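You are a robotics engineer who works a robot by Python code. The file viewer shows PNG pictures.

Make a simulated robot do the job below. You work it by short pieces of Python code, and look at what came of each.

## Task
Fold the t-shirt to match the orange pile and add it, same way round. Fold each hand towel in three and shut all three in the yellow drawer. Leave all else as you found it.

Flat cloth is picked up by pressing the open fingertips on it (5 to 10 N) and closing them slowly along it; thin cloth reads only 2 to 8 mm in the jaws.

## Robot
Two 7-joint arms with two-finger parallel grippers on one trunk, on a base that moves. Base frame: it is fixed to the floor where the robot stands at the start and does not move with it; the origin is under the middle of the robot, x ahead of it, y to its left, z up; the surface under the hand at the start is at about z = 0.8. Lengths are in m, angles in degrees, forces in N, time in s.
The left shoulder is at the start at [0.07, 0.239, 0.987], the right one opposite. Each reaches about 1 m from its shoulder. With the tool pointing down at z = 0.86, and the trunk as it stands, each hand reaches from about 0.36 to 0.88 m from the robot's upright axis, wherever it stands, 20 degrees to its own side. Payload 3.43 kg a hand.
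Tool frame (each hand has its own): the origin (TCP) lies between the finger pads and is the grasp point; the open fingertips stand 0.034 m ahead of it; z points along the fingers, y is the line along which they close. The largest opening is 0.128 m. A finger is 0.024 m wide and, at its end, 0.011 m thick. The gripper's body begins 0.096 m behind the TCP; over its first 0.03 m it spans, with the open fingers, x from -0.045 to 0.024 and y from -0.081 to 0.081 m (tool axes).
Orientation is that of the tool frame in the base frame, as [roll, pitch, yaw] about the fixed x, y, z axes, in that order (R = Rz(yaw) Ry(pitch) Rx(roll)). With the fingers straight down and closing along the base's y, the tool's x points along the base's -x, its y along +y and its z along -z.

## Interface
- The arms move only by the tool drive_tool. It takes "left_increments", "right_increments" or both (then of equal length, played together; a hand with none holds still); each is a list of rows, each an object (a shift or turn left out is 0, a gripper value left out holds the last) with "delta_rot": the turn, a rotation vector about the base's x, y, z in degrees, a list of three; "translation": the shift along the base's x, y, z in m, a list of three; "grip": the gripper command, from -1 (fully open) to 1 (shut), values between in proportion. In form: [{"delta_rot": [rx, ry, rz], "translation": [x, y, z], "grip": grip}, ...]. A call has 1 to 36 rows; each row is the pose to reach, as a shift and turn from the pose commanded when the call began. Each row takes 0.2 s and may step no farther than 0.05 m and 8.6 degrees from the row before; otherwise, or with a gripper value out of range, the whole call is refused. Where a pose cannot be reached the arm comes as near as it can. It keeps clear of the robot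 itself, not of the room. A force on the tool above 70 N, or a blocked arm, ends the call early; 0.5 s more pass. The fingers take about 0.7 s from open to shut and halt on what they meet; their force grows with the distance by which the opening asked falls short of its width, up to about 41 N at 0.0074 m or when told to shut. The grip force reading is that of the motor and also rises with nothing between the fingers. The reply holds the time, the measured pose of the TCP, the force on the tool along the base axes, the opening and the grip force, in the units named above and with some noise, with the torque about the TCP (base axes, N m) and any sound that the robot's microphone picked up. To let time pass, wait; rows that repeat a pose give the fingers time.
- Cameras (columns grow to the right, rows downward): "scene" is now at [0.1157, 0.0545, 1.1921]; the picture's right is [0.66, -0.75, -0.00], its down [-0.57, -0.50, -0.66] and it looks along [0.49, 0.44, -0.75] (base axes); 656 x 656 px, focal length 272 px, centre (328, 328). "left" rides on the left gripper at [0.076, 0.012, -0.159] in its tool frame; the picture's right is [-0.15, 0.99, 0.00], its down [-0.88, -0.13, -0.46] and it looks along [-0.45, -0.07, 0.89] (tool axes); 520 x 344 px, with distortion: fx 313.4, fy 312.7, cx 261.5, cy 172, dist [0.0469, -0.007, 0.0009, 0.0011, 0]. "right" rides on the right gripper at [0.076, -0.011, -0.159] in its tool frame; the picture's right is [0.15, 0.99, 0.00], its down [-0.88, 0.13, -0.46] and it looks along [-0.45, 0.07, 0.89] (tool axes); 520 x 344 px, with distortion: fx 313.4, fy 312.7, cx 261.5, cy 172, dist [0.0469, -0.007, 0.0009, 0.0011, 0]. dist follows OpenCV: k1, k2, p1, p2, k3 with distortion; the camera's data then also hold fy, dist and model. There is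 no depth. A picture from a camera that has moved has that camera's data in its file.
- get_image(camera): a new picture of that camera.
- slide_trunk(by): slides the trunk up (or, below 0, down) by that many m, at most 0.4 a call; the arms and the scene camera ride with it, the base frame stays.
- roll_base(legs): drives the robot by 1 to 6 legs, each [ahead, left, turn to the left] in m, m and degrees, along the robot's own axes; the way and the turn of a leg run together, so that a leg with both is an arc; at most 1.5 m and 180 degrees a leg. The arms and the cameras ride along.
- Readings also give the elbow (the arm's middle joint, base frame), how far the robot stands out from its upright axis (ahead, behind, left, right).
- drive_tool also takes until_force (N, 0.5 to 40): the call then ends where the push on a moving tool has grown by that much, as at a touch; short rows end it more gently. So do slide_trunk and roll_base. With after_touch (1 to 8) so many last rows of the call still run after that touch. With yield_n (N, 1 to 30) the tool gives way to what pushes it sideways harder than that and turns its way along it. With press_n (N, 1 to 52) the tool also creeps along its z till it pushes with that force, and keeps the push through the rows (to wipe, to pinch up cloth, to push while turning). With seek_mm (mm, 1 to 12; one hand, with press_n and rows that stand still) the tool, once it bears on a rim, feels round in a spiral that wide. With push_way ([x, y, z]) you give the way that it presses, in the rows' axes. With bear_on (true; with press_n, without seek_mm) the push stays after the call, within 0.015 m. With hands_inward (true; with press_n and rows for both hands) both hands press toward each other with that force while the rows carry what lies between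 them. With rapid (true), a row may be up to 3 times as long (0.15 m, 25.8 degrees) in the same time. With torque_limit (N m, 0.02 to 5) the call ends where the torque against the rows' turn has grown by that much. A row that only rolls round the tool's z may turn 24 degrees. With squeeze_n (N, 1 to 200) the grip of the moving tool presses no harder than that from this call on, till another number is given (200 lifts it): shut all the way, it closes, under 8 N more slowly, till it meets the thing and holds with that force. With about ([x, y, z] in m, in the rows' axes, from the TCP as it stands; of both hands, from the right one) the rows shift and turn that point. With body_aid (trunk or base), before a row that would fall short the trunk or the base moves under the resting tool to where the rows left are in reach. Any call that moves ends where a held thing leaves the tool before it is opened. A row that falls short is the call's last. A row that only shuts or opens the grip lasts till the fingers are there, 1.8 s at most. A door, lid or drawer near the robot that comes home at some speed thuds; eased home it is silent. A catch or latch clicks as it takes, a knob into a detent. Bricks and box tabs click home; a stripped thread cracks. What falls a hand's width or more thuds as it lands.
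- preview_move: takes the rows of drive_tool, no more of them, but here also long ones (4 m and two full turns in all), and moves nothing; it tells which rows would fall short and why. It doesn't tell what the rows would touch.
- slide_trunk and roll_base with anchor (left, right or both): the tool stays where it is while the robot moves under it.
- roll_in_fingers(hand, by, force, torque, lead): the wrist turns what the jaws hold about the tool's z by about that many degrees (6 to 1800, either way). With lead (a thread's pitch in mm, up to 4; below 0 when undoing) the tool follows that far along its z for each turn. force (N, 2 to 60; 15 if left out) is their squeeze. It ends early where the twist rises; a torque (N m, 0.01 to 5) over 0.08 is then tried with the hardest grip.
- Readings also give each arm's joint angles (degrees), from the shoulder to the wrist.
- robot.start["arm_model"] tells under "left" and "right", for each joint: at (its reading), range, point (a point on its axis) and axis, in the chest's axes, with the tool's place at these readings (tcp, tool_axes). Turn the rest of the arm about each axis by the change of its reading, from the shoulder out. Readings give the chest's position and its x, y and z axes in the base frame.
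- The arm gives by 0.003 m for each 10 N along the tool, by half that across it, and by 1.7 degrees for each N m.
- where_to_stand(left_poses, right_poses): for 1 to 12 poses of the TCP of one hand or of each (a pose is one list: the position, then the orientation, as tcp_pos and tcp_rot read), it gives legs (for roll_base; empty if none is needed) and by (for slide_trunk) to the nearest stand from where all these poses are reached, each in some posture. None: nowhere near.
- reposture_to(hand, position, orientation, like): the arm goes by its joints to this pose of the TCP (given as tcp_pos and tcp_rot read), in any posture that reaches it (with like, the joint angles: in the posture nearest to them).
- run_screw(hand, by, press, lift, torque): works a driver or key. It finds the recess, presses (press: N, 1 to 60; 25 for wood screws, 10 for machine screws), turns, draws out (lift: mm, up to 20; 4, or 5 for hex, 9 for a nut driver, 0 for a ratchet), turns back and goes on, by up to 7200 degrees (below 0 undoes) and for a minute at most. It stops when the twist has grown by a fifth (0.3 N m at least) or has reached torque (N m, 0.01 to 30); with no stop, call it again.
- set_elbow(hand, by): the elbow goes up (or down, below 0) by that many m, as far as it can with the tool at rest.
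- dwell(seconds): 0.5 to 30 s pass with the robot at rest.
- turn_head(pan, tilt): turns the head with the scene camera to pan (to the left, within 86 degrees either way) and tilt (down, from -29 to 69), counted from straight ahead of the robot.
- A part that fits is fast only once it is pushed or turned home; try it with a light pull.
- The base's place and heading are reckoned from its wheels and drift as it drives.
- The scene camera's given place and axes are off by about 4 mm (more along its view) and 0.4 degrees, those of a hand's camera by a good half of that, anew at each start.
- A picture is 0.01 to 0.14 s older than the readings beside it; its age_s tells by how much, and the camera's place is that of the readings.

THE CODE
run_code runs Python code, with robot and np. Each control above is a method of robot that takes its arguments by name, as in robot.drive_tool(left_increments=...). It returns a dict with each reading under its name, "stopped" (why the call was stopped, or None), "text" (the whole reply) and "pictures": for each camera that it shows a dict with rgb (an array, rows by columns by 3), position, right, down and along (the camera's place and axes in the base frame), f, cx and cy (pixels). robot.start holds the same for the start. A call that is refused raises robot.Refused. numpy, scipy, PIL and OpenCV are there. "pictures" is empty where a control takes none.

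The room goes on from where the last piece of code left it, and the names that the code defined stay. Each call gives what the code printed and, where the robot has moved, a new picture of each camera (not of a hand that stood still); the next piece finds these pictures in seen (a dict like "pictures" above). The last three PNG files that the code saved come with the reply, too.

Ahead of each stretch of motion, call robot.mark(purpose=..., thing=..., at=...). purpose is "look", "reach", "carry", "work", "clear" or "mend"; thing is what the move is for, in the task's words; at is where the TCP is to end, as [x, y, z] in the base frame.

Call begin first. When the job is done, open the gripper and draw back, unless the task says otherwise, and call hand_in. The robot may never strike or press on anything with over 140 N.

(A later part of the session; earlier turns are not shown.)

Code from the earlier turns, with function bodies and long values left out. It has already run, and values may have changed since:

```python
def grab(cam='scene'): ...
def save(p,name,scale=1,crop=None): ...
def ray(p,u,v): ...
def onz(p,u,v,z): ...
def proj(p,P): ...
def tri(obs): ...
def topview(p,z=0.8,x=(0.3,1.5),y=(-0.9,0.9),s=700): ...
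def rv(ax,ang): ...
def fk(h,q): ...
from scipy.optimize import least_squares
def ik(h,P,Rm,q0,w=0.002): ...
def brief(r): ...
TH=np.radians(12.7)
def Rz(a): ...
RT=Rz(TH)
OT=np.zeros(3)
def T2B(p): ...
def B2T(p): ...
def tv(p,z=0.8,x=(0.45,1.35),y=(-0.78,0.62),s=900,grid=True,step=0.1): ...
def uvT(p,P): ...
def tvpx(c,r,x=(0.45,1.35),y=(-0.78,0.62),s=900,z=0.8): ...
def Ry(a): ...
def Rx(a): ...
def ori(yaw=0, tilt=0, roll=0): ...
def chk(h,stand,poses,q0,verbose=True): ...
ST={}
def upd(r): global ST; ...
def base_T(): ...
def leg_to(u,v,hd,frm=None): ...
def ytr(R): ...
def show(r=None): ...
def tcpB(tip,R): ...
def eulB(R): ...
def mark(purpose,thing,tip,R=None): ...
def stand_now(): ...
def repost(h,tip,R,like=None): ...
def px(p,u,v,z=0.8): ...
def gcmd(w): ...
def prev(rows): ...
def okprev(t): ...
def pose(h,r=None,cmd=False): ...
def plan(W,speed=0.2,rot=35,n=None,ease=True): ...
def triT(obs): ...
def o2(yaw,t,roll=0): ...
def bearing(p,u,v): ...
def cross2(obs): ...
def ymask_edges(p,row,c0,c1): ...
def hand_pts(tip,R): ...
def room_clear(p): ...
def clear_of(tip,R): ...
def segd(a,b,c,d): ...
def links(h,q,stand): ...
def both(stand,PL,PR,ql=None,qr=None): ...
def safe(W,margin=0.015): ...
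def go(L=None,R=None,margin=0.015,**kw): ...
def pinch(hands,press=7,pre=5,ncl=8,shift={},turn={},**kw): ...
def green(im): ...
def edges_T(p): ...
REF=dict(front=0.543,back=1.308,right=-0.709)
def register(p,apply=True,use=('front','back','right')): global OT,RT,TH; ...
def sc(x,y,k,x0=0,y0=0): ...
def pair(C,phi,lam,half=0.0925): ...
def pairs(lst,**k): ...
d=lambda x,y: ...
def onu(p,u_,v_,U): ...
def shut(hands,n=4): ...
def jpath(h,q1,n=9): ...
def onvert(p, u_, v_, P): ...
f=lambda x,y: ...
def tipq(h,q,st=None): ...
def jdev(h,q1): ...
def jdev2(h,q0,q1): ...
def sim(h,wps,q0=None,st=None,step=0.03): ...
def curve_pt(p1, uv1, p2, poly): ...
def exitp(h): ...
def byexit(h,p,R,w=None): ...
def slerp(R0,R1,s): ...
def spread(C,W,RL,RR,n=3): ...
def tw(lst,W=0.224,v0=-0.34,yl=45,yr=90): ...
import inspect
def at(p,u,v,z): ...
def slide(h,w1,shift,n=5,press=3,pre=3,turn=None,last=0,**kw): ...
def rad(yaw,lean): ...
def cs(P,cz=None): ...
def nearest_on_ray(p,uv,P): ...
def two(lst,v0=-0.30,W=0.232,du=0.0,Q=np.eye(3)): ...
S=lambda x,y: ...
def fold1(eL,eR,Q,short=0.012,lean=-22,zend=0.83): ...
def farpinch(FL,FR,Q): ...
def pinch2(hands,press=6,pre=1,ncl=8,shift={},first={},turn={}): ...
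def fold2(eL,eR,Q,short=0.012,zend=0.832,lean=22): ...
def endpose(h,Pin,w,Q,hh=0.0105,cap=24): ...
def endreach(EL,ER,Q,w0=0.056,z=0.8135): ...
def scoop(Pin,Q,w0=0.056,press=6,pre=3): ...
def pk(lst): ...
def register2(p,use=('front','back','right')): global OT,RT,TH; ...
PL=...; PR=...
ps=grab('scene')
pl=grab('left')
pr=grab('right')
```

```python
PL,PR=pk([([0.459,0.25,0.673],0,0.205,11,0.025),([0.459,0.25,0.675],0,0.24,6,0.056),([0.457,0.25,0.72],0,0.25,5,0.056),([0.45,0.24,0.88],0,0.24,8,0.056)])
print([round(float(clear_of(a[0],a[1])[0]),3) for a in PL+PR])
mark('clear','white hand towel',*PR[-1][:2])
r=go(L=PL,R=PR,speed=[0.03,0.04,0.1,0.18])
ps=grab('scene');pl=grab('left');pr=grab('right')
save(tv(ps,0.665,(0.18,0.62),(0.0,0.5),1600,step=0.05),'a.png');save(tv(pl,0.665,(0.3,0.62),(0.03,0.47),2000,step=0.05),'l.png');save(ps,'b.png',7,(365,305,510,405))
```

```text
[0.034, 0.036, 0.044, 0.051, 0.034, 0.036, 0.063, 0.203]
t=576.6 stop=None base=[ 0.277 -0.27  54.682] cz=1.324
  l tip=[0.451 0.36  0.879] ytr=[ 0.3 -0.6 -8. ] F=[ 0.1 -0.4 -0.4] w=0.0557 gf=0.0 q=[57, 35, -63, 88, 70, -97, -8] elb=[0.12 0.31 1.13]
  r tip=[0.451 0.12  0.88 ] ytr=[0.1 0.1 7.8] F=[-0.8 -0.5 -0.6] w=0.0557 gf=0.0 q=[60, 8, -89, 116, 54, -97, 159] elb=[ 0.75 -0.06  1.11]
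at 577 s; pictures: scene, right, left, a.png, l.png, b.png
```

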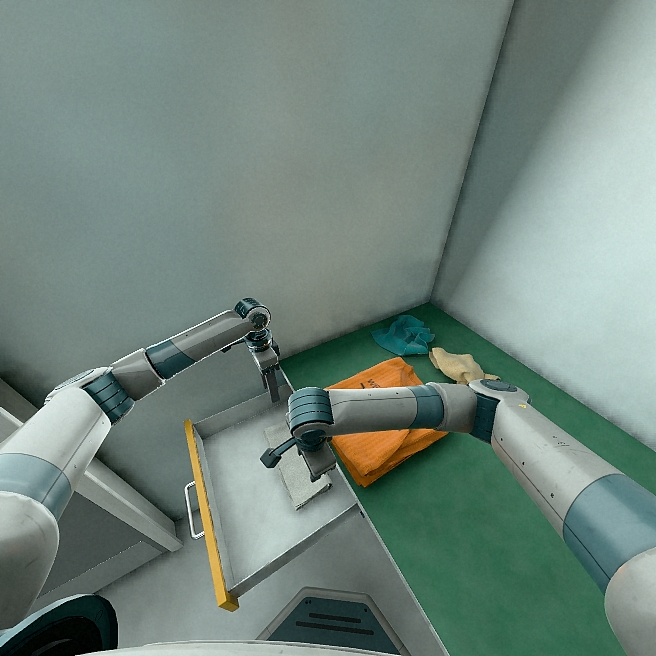

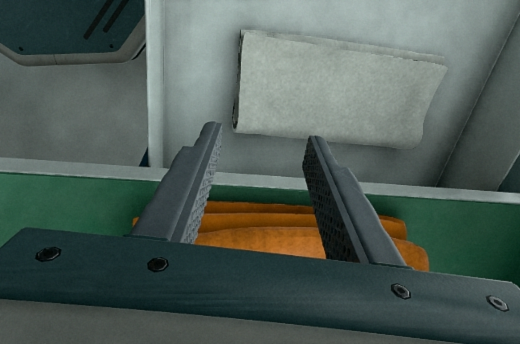

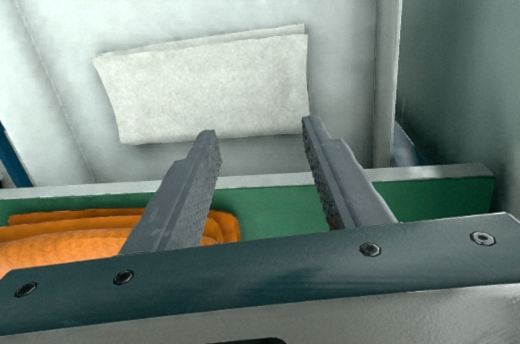

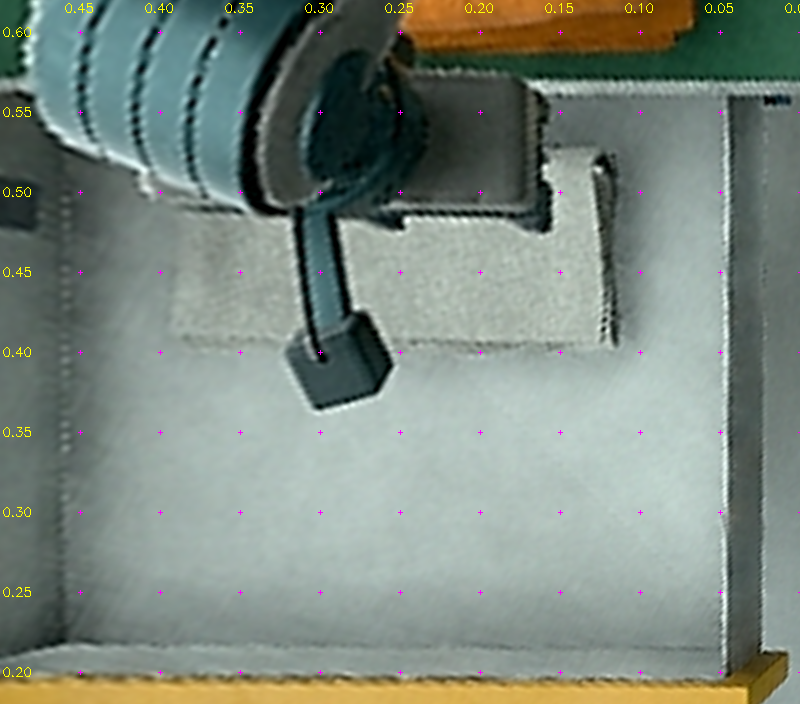

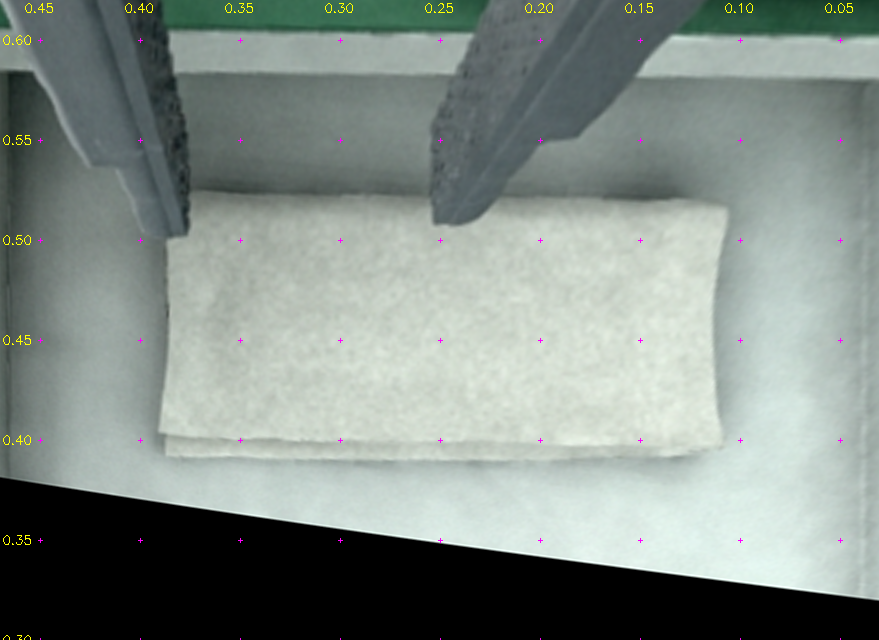

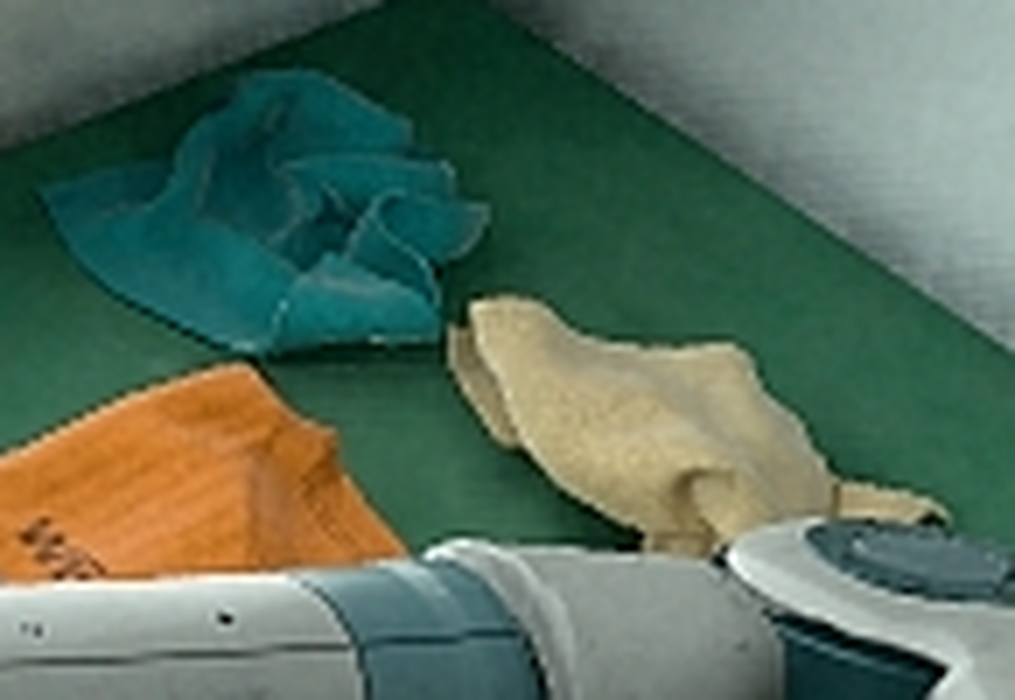

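```python
PR=[([0.56,0.08,0.97],ori(5,10),None),([0.85,0.0,0.98],ori(20,20),None),([1.13,0.06,0.91],ori(30,28),0.05)]
PL=[([0.47,0.33,0.95],ori(2,20),None),([0.52,0.28,1.02],ori(10,50),None),([0.60,0.22,1.06],ori(20,78),0.036)]
sim('right',PR+[([1.17,0.075,0.81],ori(30,28))]);sim('left',PL)
print([round(float(clear_of(np.array(a[0]),a[1])[0]),3) for a in PL+PR])
```

```text
r [0.56 0.08 0.97] [  71   16  -85  121   70 -108  152] err 0.000 elb [ 0.81 -0.08  1.19] max v -0.07
   r [0.85 0.   0.98] [ 76  54 -88 125  59 -93 106] err 0.000 elb [ 0.93 -0.32  1.26] max v -0.10
   r [1.13 0.06 0.91] [ 73  52 -90  77  58 -58  60] err 0.000 elb [ 0.93 -0.32  1.24] max v -0.32
   r [1.17 0.08 0.81] [ 65  42 -90  53  62 -46  49] err 0.000 elb [ 0.91 -0.26  1.19] max v -0.26
   l [0.47 0.33 0.95] [ 51  44 -55 111  65 -84   2] err 0.000 elb [0.05 0.3  1.13] max v 0.31
   l [0.52 0.28 1.02] [ 36  47 -44 129  48 -63  18] err 0.000 elb [-0.    0.26  1.09] max v 0.29
   l [0.6  0.22 1.06] [ 16  27 -39 133   6 -50  27] err 0.000 elb [0.05 0.13 0.96] max v 0.24
[0.105, 0.174, 0.225, 0.286, 0.291, 0.18]
at 577 s; pictures: none, as the robot has not moved
```

```python
PL=[([0.46,0.34,0.93],ori(2,12),None),([0.50,0.30,0.99],ori(8,28),None),([0.56,0.26,1.03],ori(15,42),0.036)]
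mark('reach','beige hand towel',[1.17,0.075,0.81],ori(30,28))
r=go(L=PL,R=PR,speed=0.22)
ps=grab('scene');pr=grab('right')
save(pr,'r.png',2);save(tv(pr,0.81,(0.98,1.28),(-0.05,0.3),2600,step=0.05),'a.png')
```

```text
t=582.6 stop=None base=[ 0.277 -0.27  54.682] cz=1.323
  l tip=[0.559 0.26  1.031] ytr=[15.1 42.2  0.4] F=[-0.2  0.   0.6] w=0.0357 gf=0.1 q=[46, 37, -51, 130, 44, -81, 31] elb=[0.08 0.28 1.09]
  r tip=[1.129 0.06  0.911] ytr=[30.1 27.8  0.4] F=[-1.1 -0.6 -1.4] w=0.0496 gf=0.1 q=[77, 54, -96, 80, 59, -57, 63] elb=[ 0.94 -0.32  1.26]
at 583 s; pictures: scene, right, left, r.png, a.png
```

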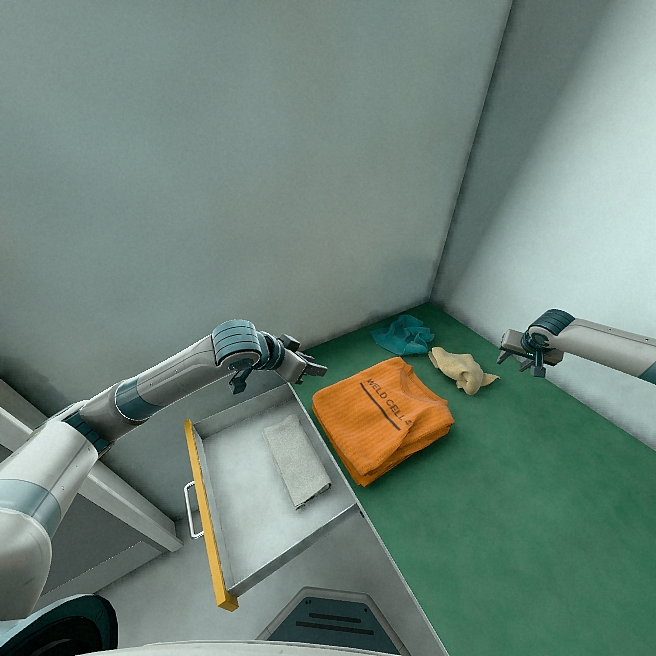

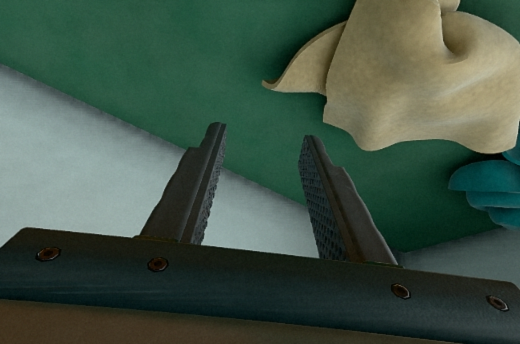

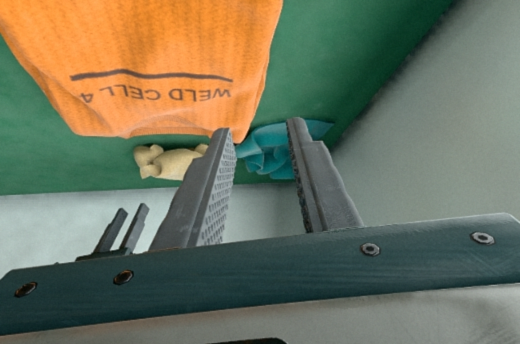

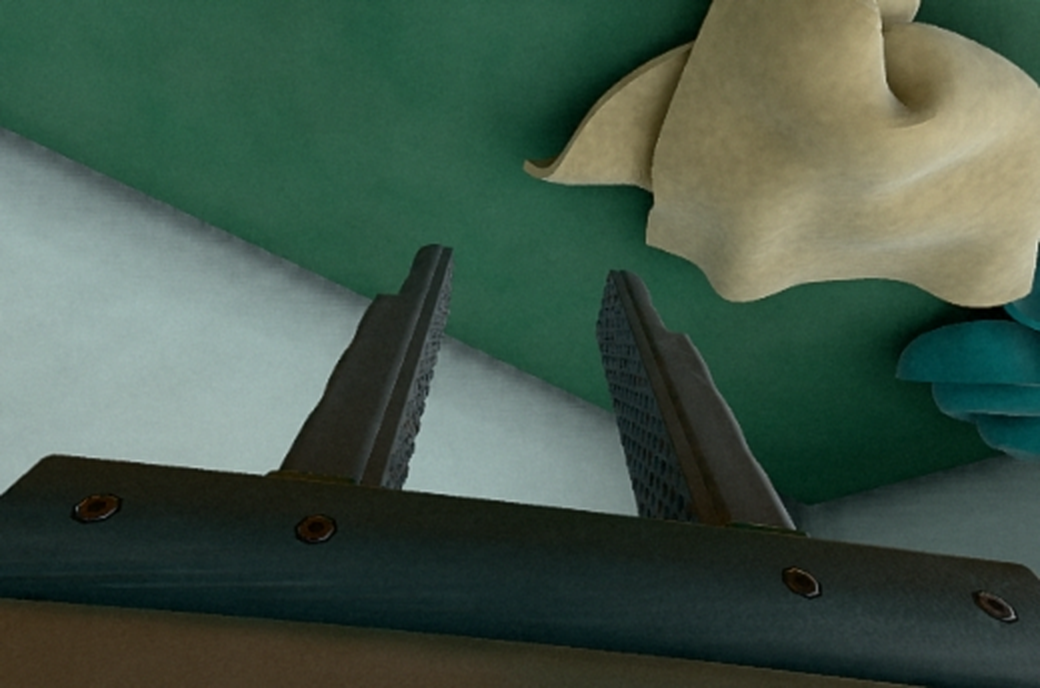

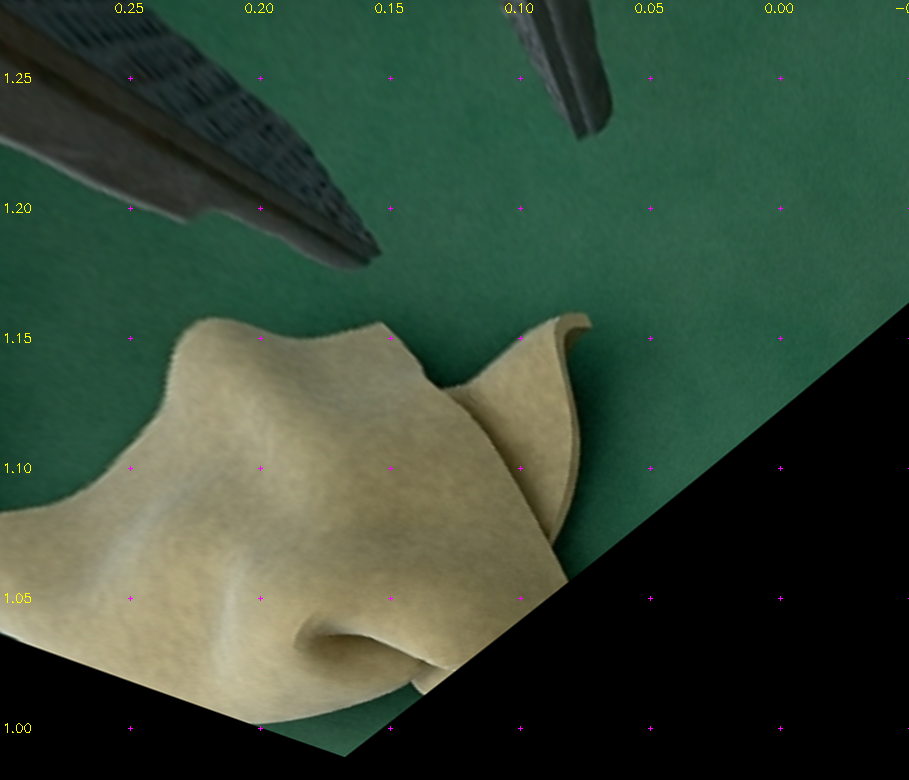

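```python
save(ps,'a.png',11,(422,338,512,405));save(pr,'r.png',6,(245,10,405,160))
for z in (0.80,0.81,0.82,0.83,0.84):
    A=px(pr,*sc(524,164,2),z);B=px(pr,*sc(646,243,2),z)
    print(z,np.round(A,3),np.round((uvT(ps,A)-[422,338]+.5)*11),np.round(B,3),np.round((uvT(ps,B)-[422,338]+.5)*11))
```

```text
0.8 [1.164 0.078 0.8  ] [839. 460.] [1.162 0.16  0.8  ] [608. 290.]
0.81 [1.157 0.073 0.81 ] [851. 457.] [1.156 0.153 0.81 ] [626. 293.]
0.82 [1.15  0.069 0.82 ] [864. 455.] [1.149 0.145 0.82 ] [644. 295.]
0.83 [1.143 0.065 0.83 ] [877. 452.] [1.142 0.137 0.83 ] [663. 297.]
0.84 [1.137 0.06  0.84 ] [890. 450.] [1.136 0.13  0.84 ] [682. 300.]
at 583 s; pictures: a.png, r.png
```

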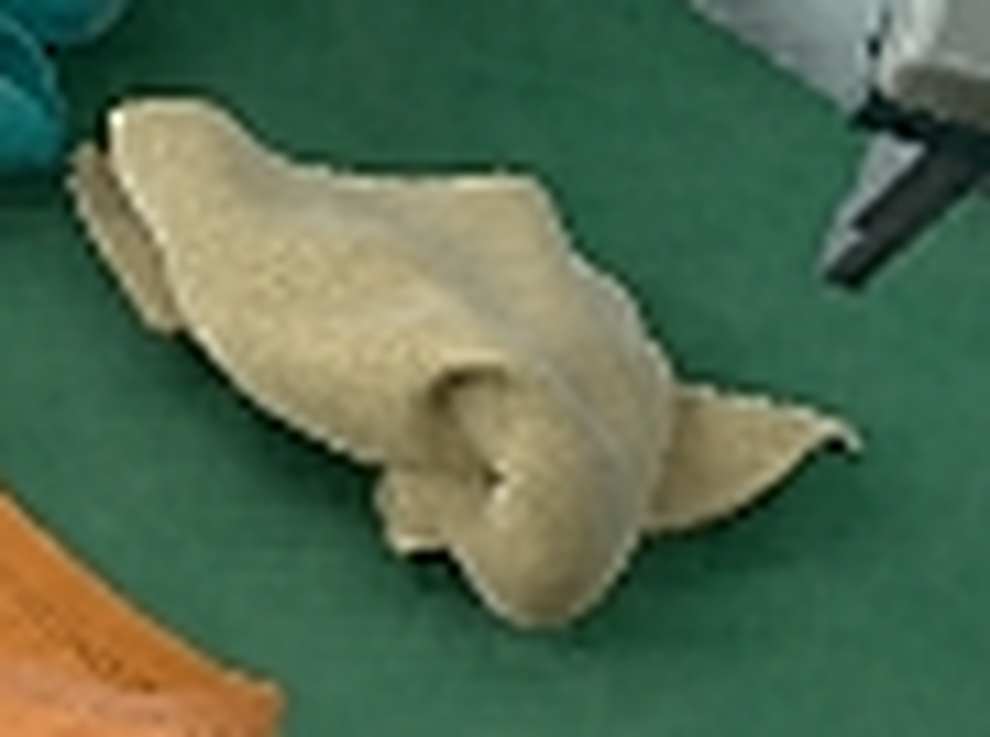

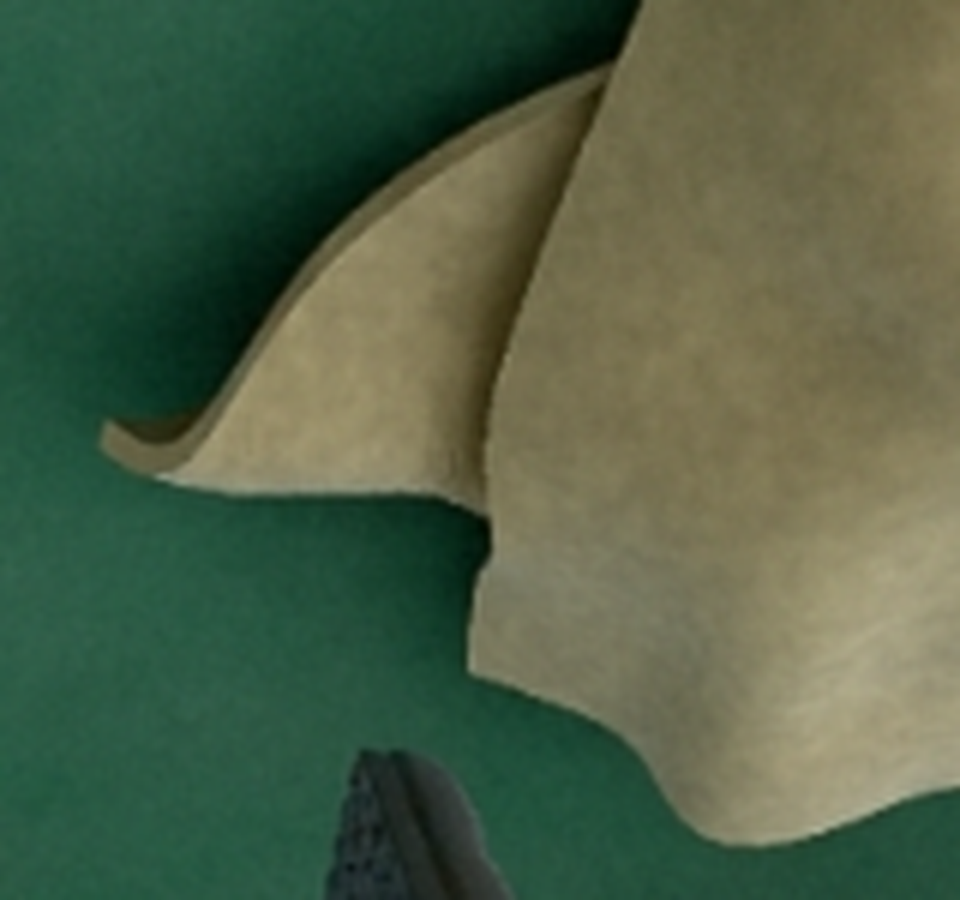

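```python
S=lambda x,y: sc(x,y,11,422,338);Rr=lambda x,y: sc(x,y,6,245,10)
poly=[S(*a) for a in [(858,448),(835,422),(790,460),(740,500),(690,525),(645,532),(600,535)]]
for a in [(105,432),(150,462),(205,425),(280,305),(380,195),(480,115)]: print('near',curve_pt(pr,Rr(*a),ps,poly))
poly=[S(*a) for a in [(835,418),(790,403),(740,398),(700,385),(660,380)]]
for a in [(240,494),(340,492),(440,497),(485,515)]: print('far',curve_pt(pr,Rr(*a),ps,poly))
for z in (0.81,0.82,0.83): print(z,[np.round(px(pr,*Rr(*a),z)[:2],3) for a in [(150,462),(280,305),(340,492)]])
```

```text
near (array([1.1992, 0.1015, 0.7464]), np.float64(0.02))
near (array([1.1606, 0.0854, 0.8039]), np.float64(0.02))
near (array([1.1402, 0.0804, 0.8185]), np.float64(0.02))
near (array([1.1273, 0.0833, 0.8012]), np.float64(0.02))
near (array([1.11  , 0.0872, 0.7904]), np.float64(0.22))
near (array([1.0832, 0.0776, 0.8156]), np.float64(0.78))
far (array([1.1371, 0.0849, 0.833 ]), np.float64(0.01))
far (array([1.133 , 0.1007, 0.8243]), np.float64(0.02))
far (array([1.1246, 0.113 , 0.8236]), np.float64(0.02))
far (array([1.1231, 0.121 , 0.8228]), np.float64(0.93))
0.81 [array([1.156, 0.083]), array([1.123, 0.079]), array([1.142, 0.109])]
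0.82 [array([1.15 , 0.078]), array([1.117, 0.075]), array([1.136, 0.103])]
0.83 [array([1.143, 0.073]), array([1.112, 0.07 ]), array([1.129, 0.097])]
at 583 s; pictures: none, as the robot has not moved
```

```python
Rg=ori(-8,20);g=np.array([1.143,0.082,0.807])
PR=[(g-0.05*Rg[:,2],Rg,0.04),(g,Rg,0.04)]
sim('right',PR)
mark('reach','beige hand towel',g,Rg)
r=go(R=PR,speed=[0.12,0.07])
pr=grab('right');save(pr,'r.png',3,(120,20,420,240))
```

```text
r [1.13 0.08 0.85] [ 73  35 -93  49  66 -69  85] err 0.000 elb [ 0.89 -0.19  1.21] max v -0.19
   r [1.14 0.08 0.81] [ 69  29 -92  34  68 -63  77] err 0.000 elb [ 0.87 -0.16  1.18] max v -0.16
t=585.3 stop=None base=[ 0.277 -0.27  54.682] cz=1.323
  l tip=[0.558 0.26  1.031] ytr=[15.1 42.3  0.4] F=[-0.1  0.   0.3] w=0.0357 gf=0.1 q=[46, 37, -51, 130, 44, -81, 31] elb=[0.08 0.28 1.09]
  r tip=[1.142 0.083 0.808] ytr=[-8.1 19.9 -0.1] F=[-2.2 -0.1  4.1] w=0.0397 gf=0.0 q=[69, 32, -91, 41, 66, -64, 81] elb=[ 0.88 -0.18  1.19]
at 585 s; pictures: scene, right, r.png
```

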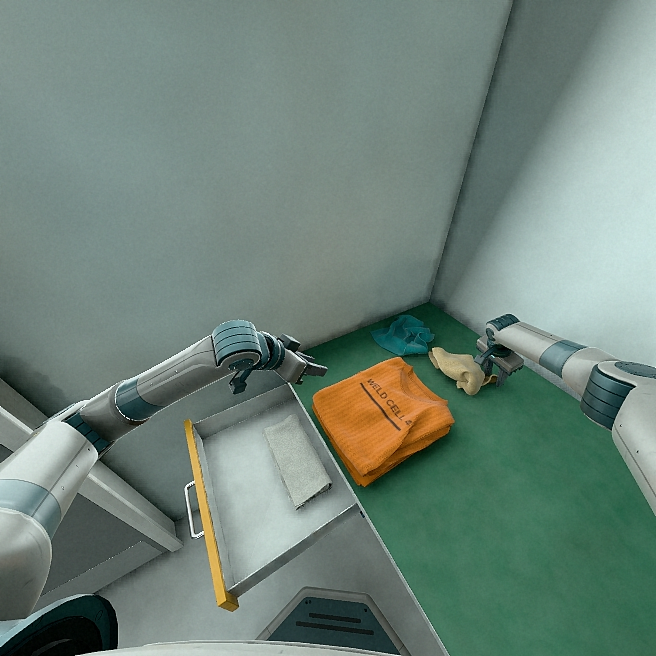

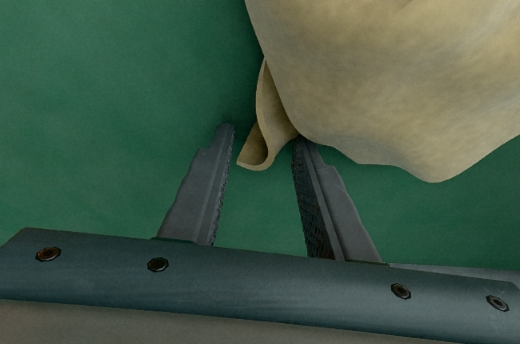

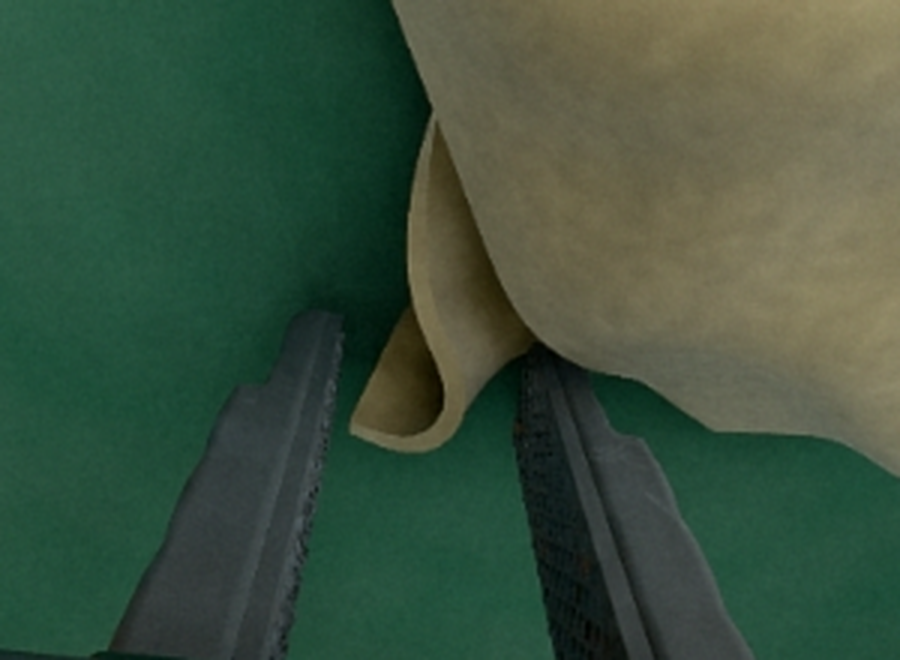

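```python
def shut2(hands,n=4):
    rows={}
    for h in hands:
        w0=ST[h+'_width'];rows[h+'_increments']=[{'grip':gcmd(w)} for w in list(np.linspace(w0,0.014,n)[1:])+[0,0]]
    r=upd(robot.drive_tool(**rows));show();return r
r=shut(['right'])
pr=grab('right');save(pr,'r.png',3,(120,20,420,240))
st=stand_now()
# where the hand must be now so that the turn back puts it at the work place
def unturn(P,R_,H1=4.0):
    d=Rz(np.radians(st[2]-H1));b=np.array([st[0],st[1],0]);return b+d@(np.array(P)-b),d@R_
for RR in (o2(90,66),o2(0,60),o2(-45,60),ori(20,60)):
    T=unturn([1.0,-0.37,1.32],RR);print(np.round(T[0],2))
    sim('right',[([1.13,0.08,0.95],slerp(pose('right')[1],T[1],0.2)),([1.08,0.1,1.2],slerp(pose('right')[1],T[1],0.6)),([1.0,0.13,1.33],slerp(pose('right')[1],T[1],0.8)),T])
```

```text
t=591.9 stop=None base=[ 0.277 -0.27  54.682] cz=1.323
  l tip=[0.559 0.26  1.031] ytr=[15.1 42.3  0.4] F=[-0.2  0.3  0.3] w=0.0357 gf=0.1 q=[46, 37, -51, 130, 44, -81, 31] elb=[0.08 0.28 1.09]
  r tip=[1.143 0.084 0.808] ytr=[-8.3 20.1  0.4] F=[-0.9  1.6  3.5] w=0.0084 gf=18.8 q=[69, 32, -91, 41, 66, -64, 82] elb=[ 0.88 -0.18  1.19]
[0.81 0.23 1.32]
   r [1.13 0.08 0.95] [ 81  42 -99  72  53 -76  78] err 0.000 elb [ 0.92 -0.23  1.27] max v -0.20
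   r [1.08 0.1  1.2 ] [ 105   52 -108  106   40  -82   41] err 0.000 elb [ 0.93 -0.31  1.39] max v -0.24
   r [1.   0.13 1.33] [ 118   52 -107  116   44  -80   16] err 0.000 elb [ 0.92 -0.33  1.45] max v -0.31
   r [0.81 0.23 1.32] [ 119   34 -108  123   43  -82   11] err 0.000 elb [ 0.88 -0.21  1.49] max v -0.21
[0.81 0.23 1.32]
   r [1.13 0.08 0.95] [ 79  46 -93  72  58 -71  87] err 0.000 elb [ 0.93 -0.26  1.26] max v -0.20
   r [1.08 0.1  1.2 ] [ 97  56 -89 100  54 -78  76] err 0.000 elb [ 0.94 -0.34  1.36] max v -0.27
   r [1.   0.13 1.33] [106  54 -85 109  57 -83  71] err 0.000 elb [ 0.93 -0.33  1.41] max v -0.33
   r [0.81 0.23 1.32] [105  36 -87 120  47 -91  86] err 0.000 elb [ 0.9  -0.2   1.42] max v -0.20
[0.81 0.23 1.32]
   r [1.13 0.08 0.95] [ 78  47 -90  72  60 -70  92] err 0.000 elb [ 0.93 -0.27  1.26] max v -0.21
   r [1.08 0.1  1.2 ] [ 93  58 -83  98  58 -77  97] err 0.000 elb [ 0.94 -0.35  1.34] max v -0.28
   r [1.   0.13 1.33] [102  54 -78 107  59 -84 103] err 0.000 elb [ 0.94 -0.33  1.39] max v -0.33
   r [0.81 0.23 1.32] [100  35 -81 120  45 -95 127] err 0.000 elb [ 0.9  -0.19  1.39] max v -0.19
[0.81 0.23 1.32]
   r [1.13 0.08 0.95] [ 79  48 -92  74  58 -68  84] err 0.000 elb [ 0.93 -0.28  1.26] max v -0.21
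   r [1.08 0.1  1.2 ] [ 95  61 -87 100  60 -68  63] err 0.000 elb [ 0.94 -0.37  1.35] max v -0.29
   r [1.   0.13 1.33] [104  60 -82 107  66 -69  53] err 0.000 elb [ 0.94 -0.37  1.39] max v -0.37
   r [0.81 0.23 1.32] [101  46 -83 120  52 -70  66] err 0.000 elb [ 0.93 -0.27  1.39] max v -0.27
at 592 s; pictures: scene, right, r.png
```

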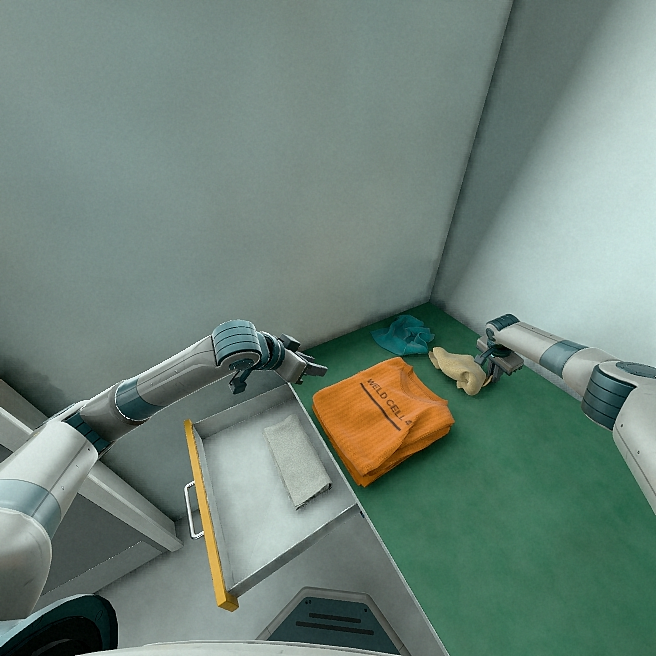

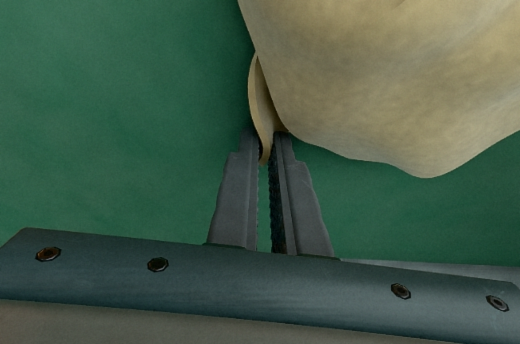

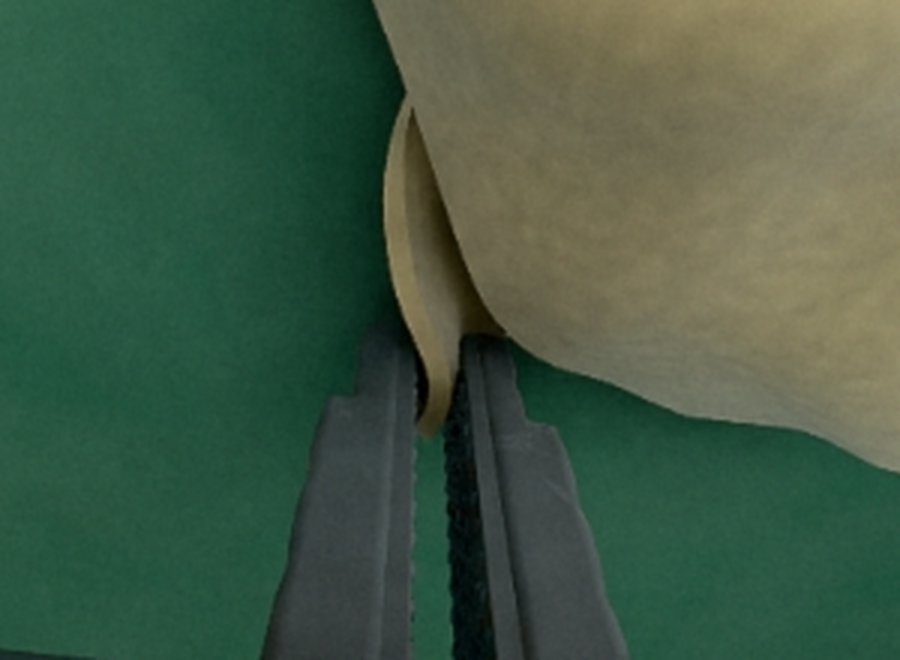

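```python
T=unturn([1.0,-0.35,1.38],ori(5,68));R0=pose('right')[1]
PR=[([1.135,0.08,0.95],slerp(R0,T[1],0.15),0.0),([1.09,0.12,1.2],slerp(R0,T[1],0.5),None),([1.01,0.17,1.37],slerp(R0,T[1],0.75),None),(T[0],T[1],None)]
sim('right',PR)
mark('carry','beige hand towel',[1.0,-0.35,1.38],ori(5,68))
r=go(R=PR,speed=0.2)
ps=grab('scene');save(ps,'a.png',3,(250,130,550,450))
```

```text
r [1.14 0.08 0.95] [ 79  45 -92  70  59 -71  87] err 0.000 elb [ 0.92 -0.26  1.26] max v -0.20
   r [1.09 0.12 1.2 ] [ 96  53 -89  96  53 -78  79] err 0.000 elb [ 0.94 -0.31  1.36] max v -0.27
   r [1.01 0.17 1.37] [108  50 -85 102  55 -80  70] err 0.000 elb [ 0.93 -0.3   1.42] max v -0.30
   r [0.8  0.24 1.38] [108  36 -86 121  43 -87  83] err 0.000 elb [ 0.9  -0.2   1.44] max v -0.20
t=598.4 stop=None base=[ 0.277 -0.27  54.682] cz=1.323
  l tip=[0.559 0.261 1.03 ] ytr=[15.1 42.3  0.4] F=[-0.8  0.2  0.6] w=0.0357 gf=0.0 q=[46, 37, -51, 130, 44, -81, 31] elb=[0.08 0.28 1.09]
  r tip=[0.797 0.237 1.379] ytr=[55.3 67.8 -0.2] F=[-0.2  0.4 -4.6] w=0.0046 gf=41.3 q=[110, 36, -86, 123, 44, -89, 85] elb=[ 0.9  -0.2   1.45]
at 599 s; pictures: scene, right, a.png
```

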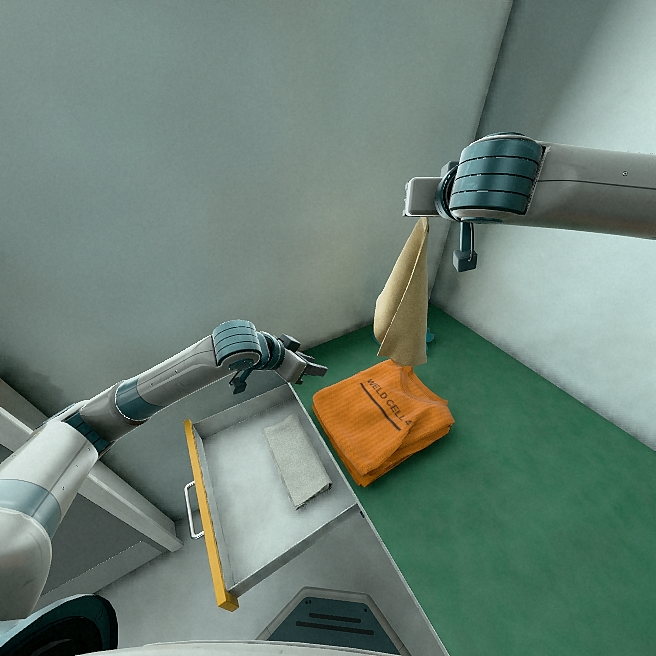

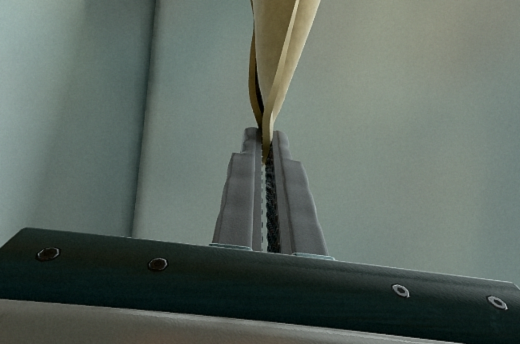

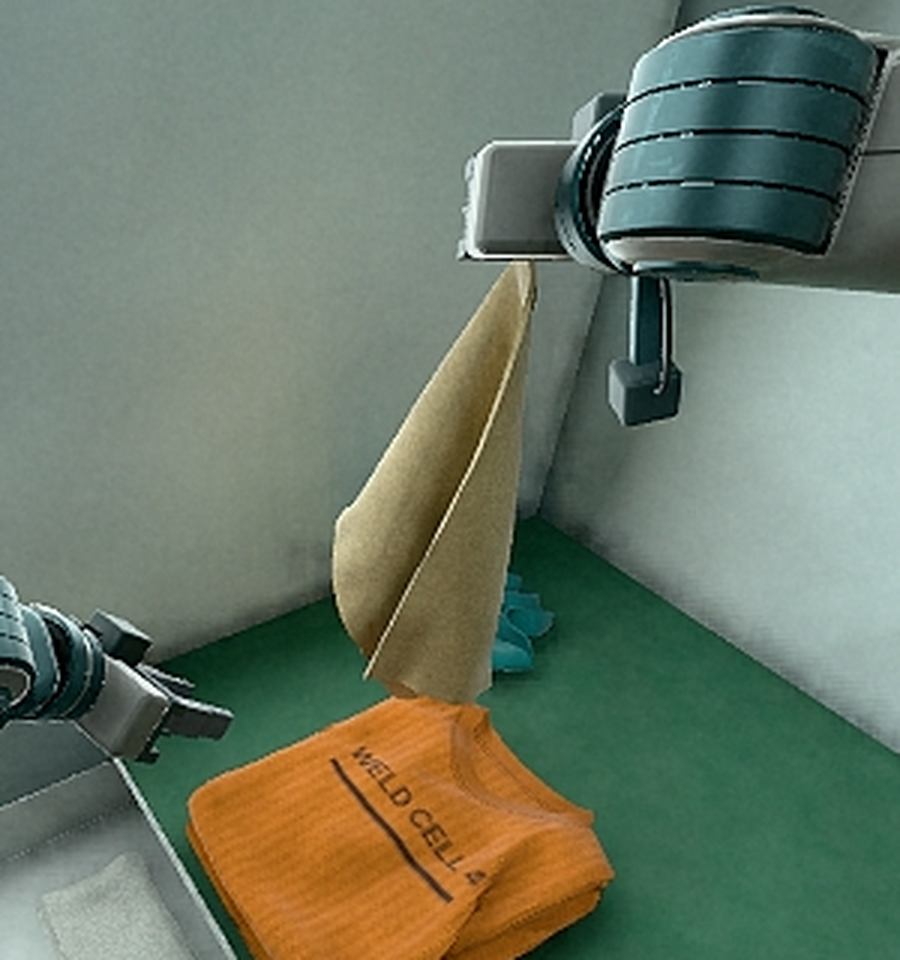

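```python
pl=grab('left');save(pl,'l.png',2)
for z in (0.9,0.95,1.0): print(z,np.round(uvT(pl,[0.8,0.24,z])*2),np.round((uvT(ps,[0.8,0.24,z])-[250,130])*3))
```

```text
0.9 [429. 278.] [418. 719.]
0.95 [433. 340.] [425. 685.]
1.0 [437. 406.] [433. 649.]
at 603 s; pictures: l.png
```

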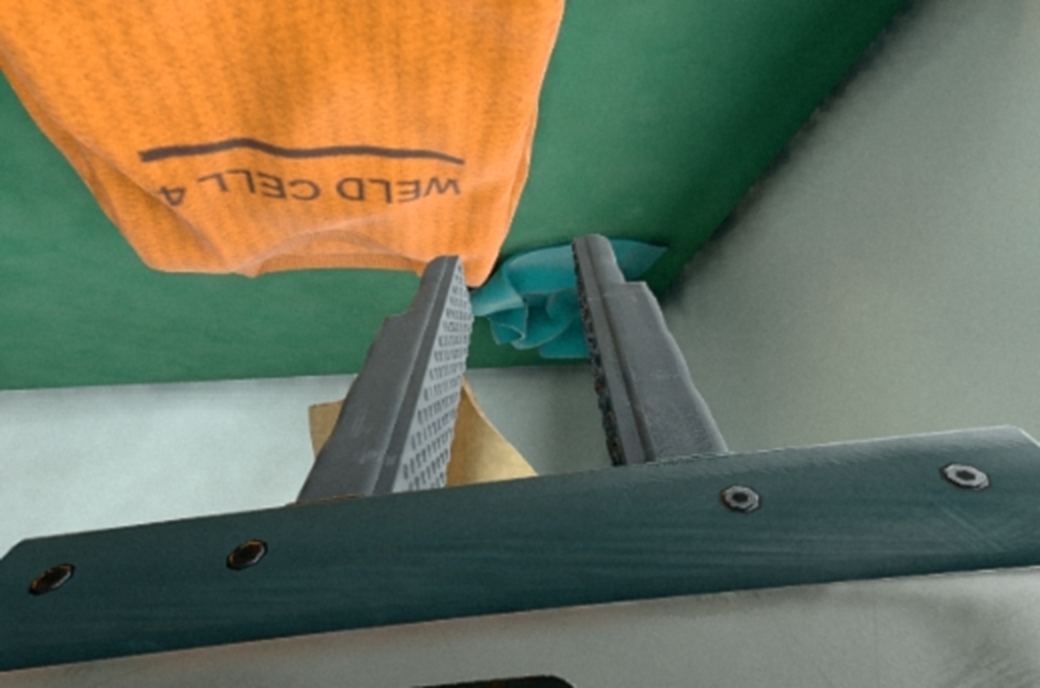

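```python
r=upd(robot.roll_base(legs=[leg_to(0.29,-0.27,3.5)]))
ps=grab('scene');register2(ps);show()
pl=grab('left');pr=grab('right')
save(ps,'a.png',4,(300,170,500,420));save(pl,'l.png',1.5)
```

```text
register {'front': 82, 'back': 78, 'right': 46} du,dv 0.0065 0.0002 dth 2.29 res 0.0010
register {'front': 83, 'back': 94, 'right': 71} du,dv -0.0000 -0.0004 dth -0.01 res 0.0010
t=609.7 stop=None base=[ 0.298 -0.269  4.469] cz=1.323
  l tip=[ 0.886 -0.148  1.03 ] ytr=[-35.4  42.3   0.4] F=[-0.3  0.2  0.5] w=0.0357 gf=0.1 q=[46, 37, -51, 130, 44, -81, 31] elb=[0.6  0.23 1.09]
  r tip=[ 1.02  -0.347  1.379] ytr=[ 4.7 68.  -0.5] F=[ 0.6 -0.  -4.8] w=0.0046 gf=41.1 q=[109, 36, -86, 123, 43, -89, 85] elb=[ 0.75 -0.7   1.45]
at 613 s; pictures: scene, right, left, a.png, l.png
```

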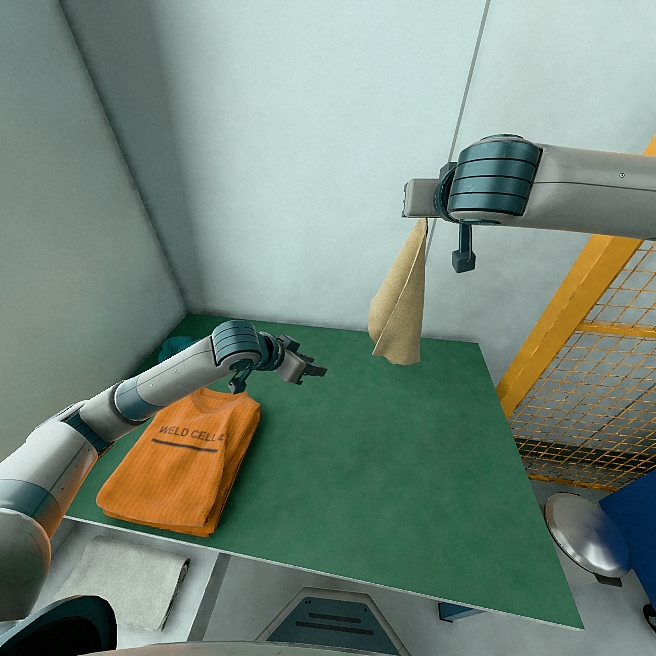

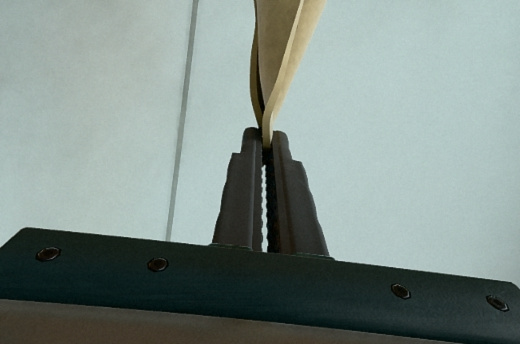

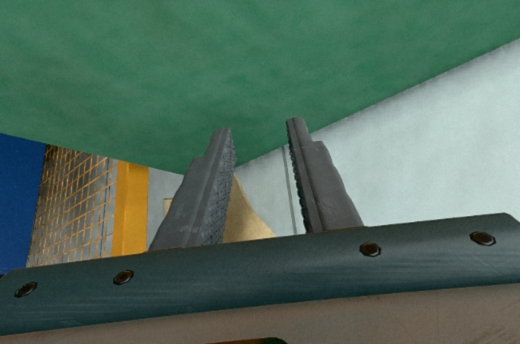

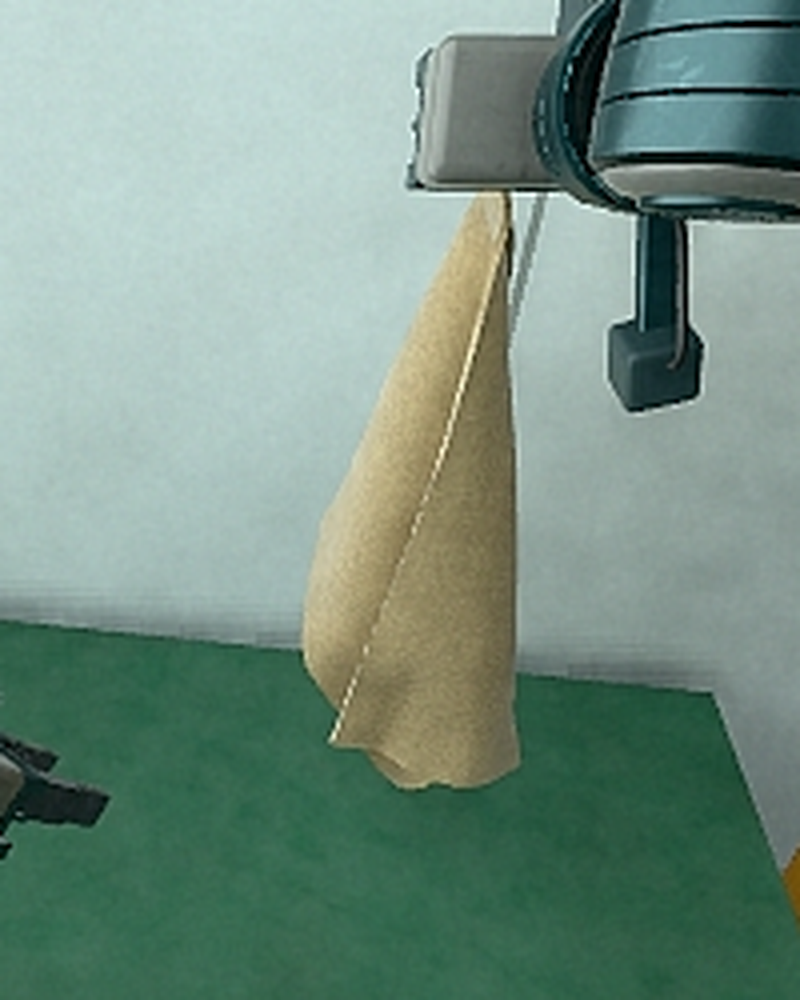

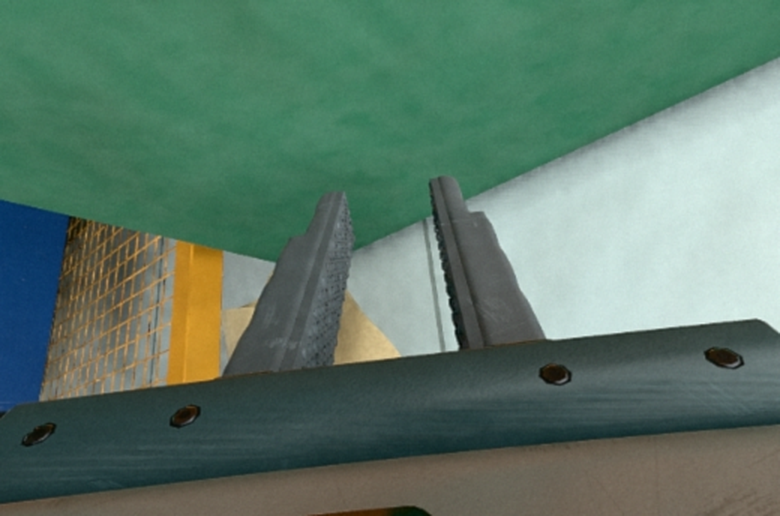

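```python
R0=pose('right')[1];R1=o2(170,12,42)
Rm=o2(88,42,22)
PR=[([1.02,-0.355,1.35],Rm,None),([1.02,-0.36,1.315],R1,None)]
PL=[([0.875,-0.15,1.06],ori(-42,62),None),([0.87,-0.16,1.09],ori(-48,82),0.036)]
sim('right',PR);sim('left',PL)
print([round(float(clear_of(np.array(a[0]),a[1])[0]),3) for a in PL+PR])
rows=plan({'left':PL,'right':PR},0.15,38,None,True);print(len(rows['left_increments']),prev(rows))
```

```text
r [ 1.02 -0.36  1.35] [117  41 -93 108  77 -68  -3] err 0.000 elb [ 0.71 -0.74  1.48] max v -0.71
   r [ 1.02 -0.36  1.32] [ 102   44  -80   85  115  -69 -118] err 0.000 elb [ 0.73 -0.75  1.4 ] max v -0.75
   l [ 0.88 -0.15  1.06] [ 34  45 -45 132  40 -54  23] err 0.000 elb [0.52 0.28 1.07] max v 0.28
   l [ 0.87 -0.16  1.09] [ 26  48 -44 128  40 -23  14] err 0.000 elb [0.47 0.29 1.06] max v 0.29
[0.243, 0.199, 0.296, 0.185]
24 every row is in reach
at 617 s; pictures: scene
```

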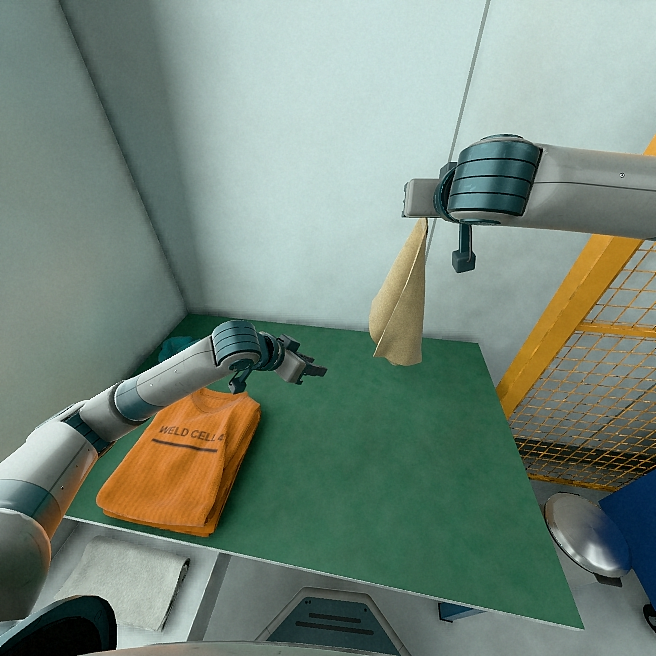

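```python
mark('carry','beige hand towel',*PR[-1][:2])
r=go(L=PL,R=PR,speed=0.15,rot=38)
ps=grab('scene');pl=grab('left');pr=grab('right')
save(ps,'a.png',4,(300,190,500,440));save(pl,'l.png',2)
```

```text
t=624.8 stop=None base=[ 0.298 -0.269  4.469] cz=1.323
  l tip=[ 0.871 -0.161  1.09 ] ytr=[-47.8  81.9  -0.1] F=[0.6 0.8 0.3] w=0.0357 gf=0.0 q=[24, 48, -43, 130, 38, -24, 15] elb=[0.47 0.29 1.06]
  r tip=[ 1.02  -0.36   1.314] ytr=[166.3  -2.6 -43.4] F=[ 0.4  0.5 -2.9] w=0.0038 gf=40.5 q=[103, 45, -82, 87, 116, -68, -117] elb=[ 0.73 -0.76  1.4 ]
at 626 s; pictures: scene, right, left, a.png, l.png
```

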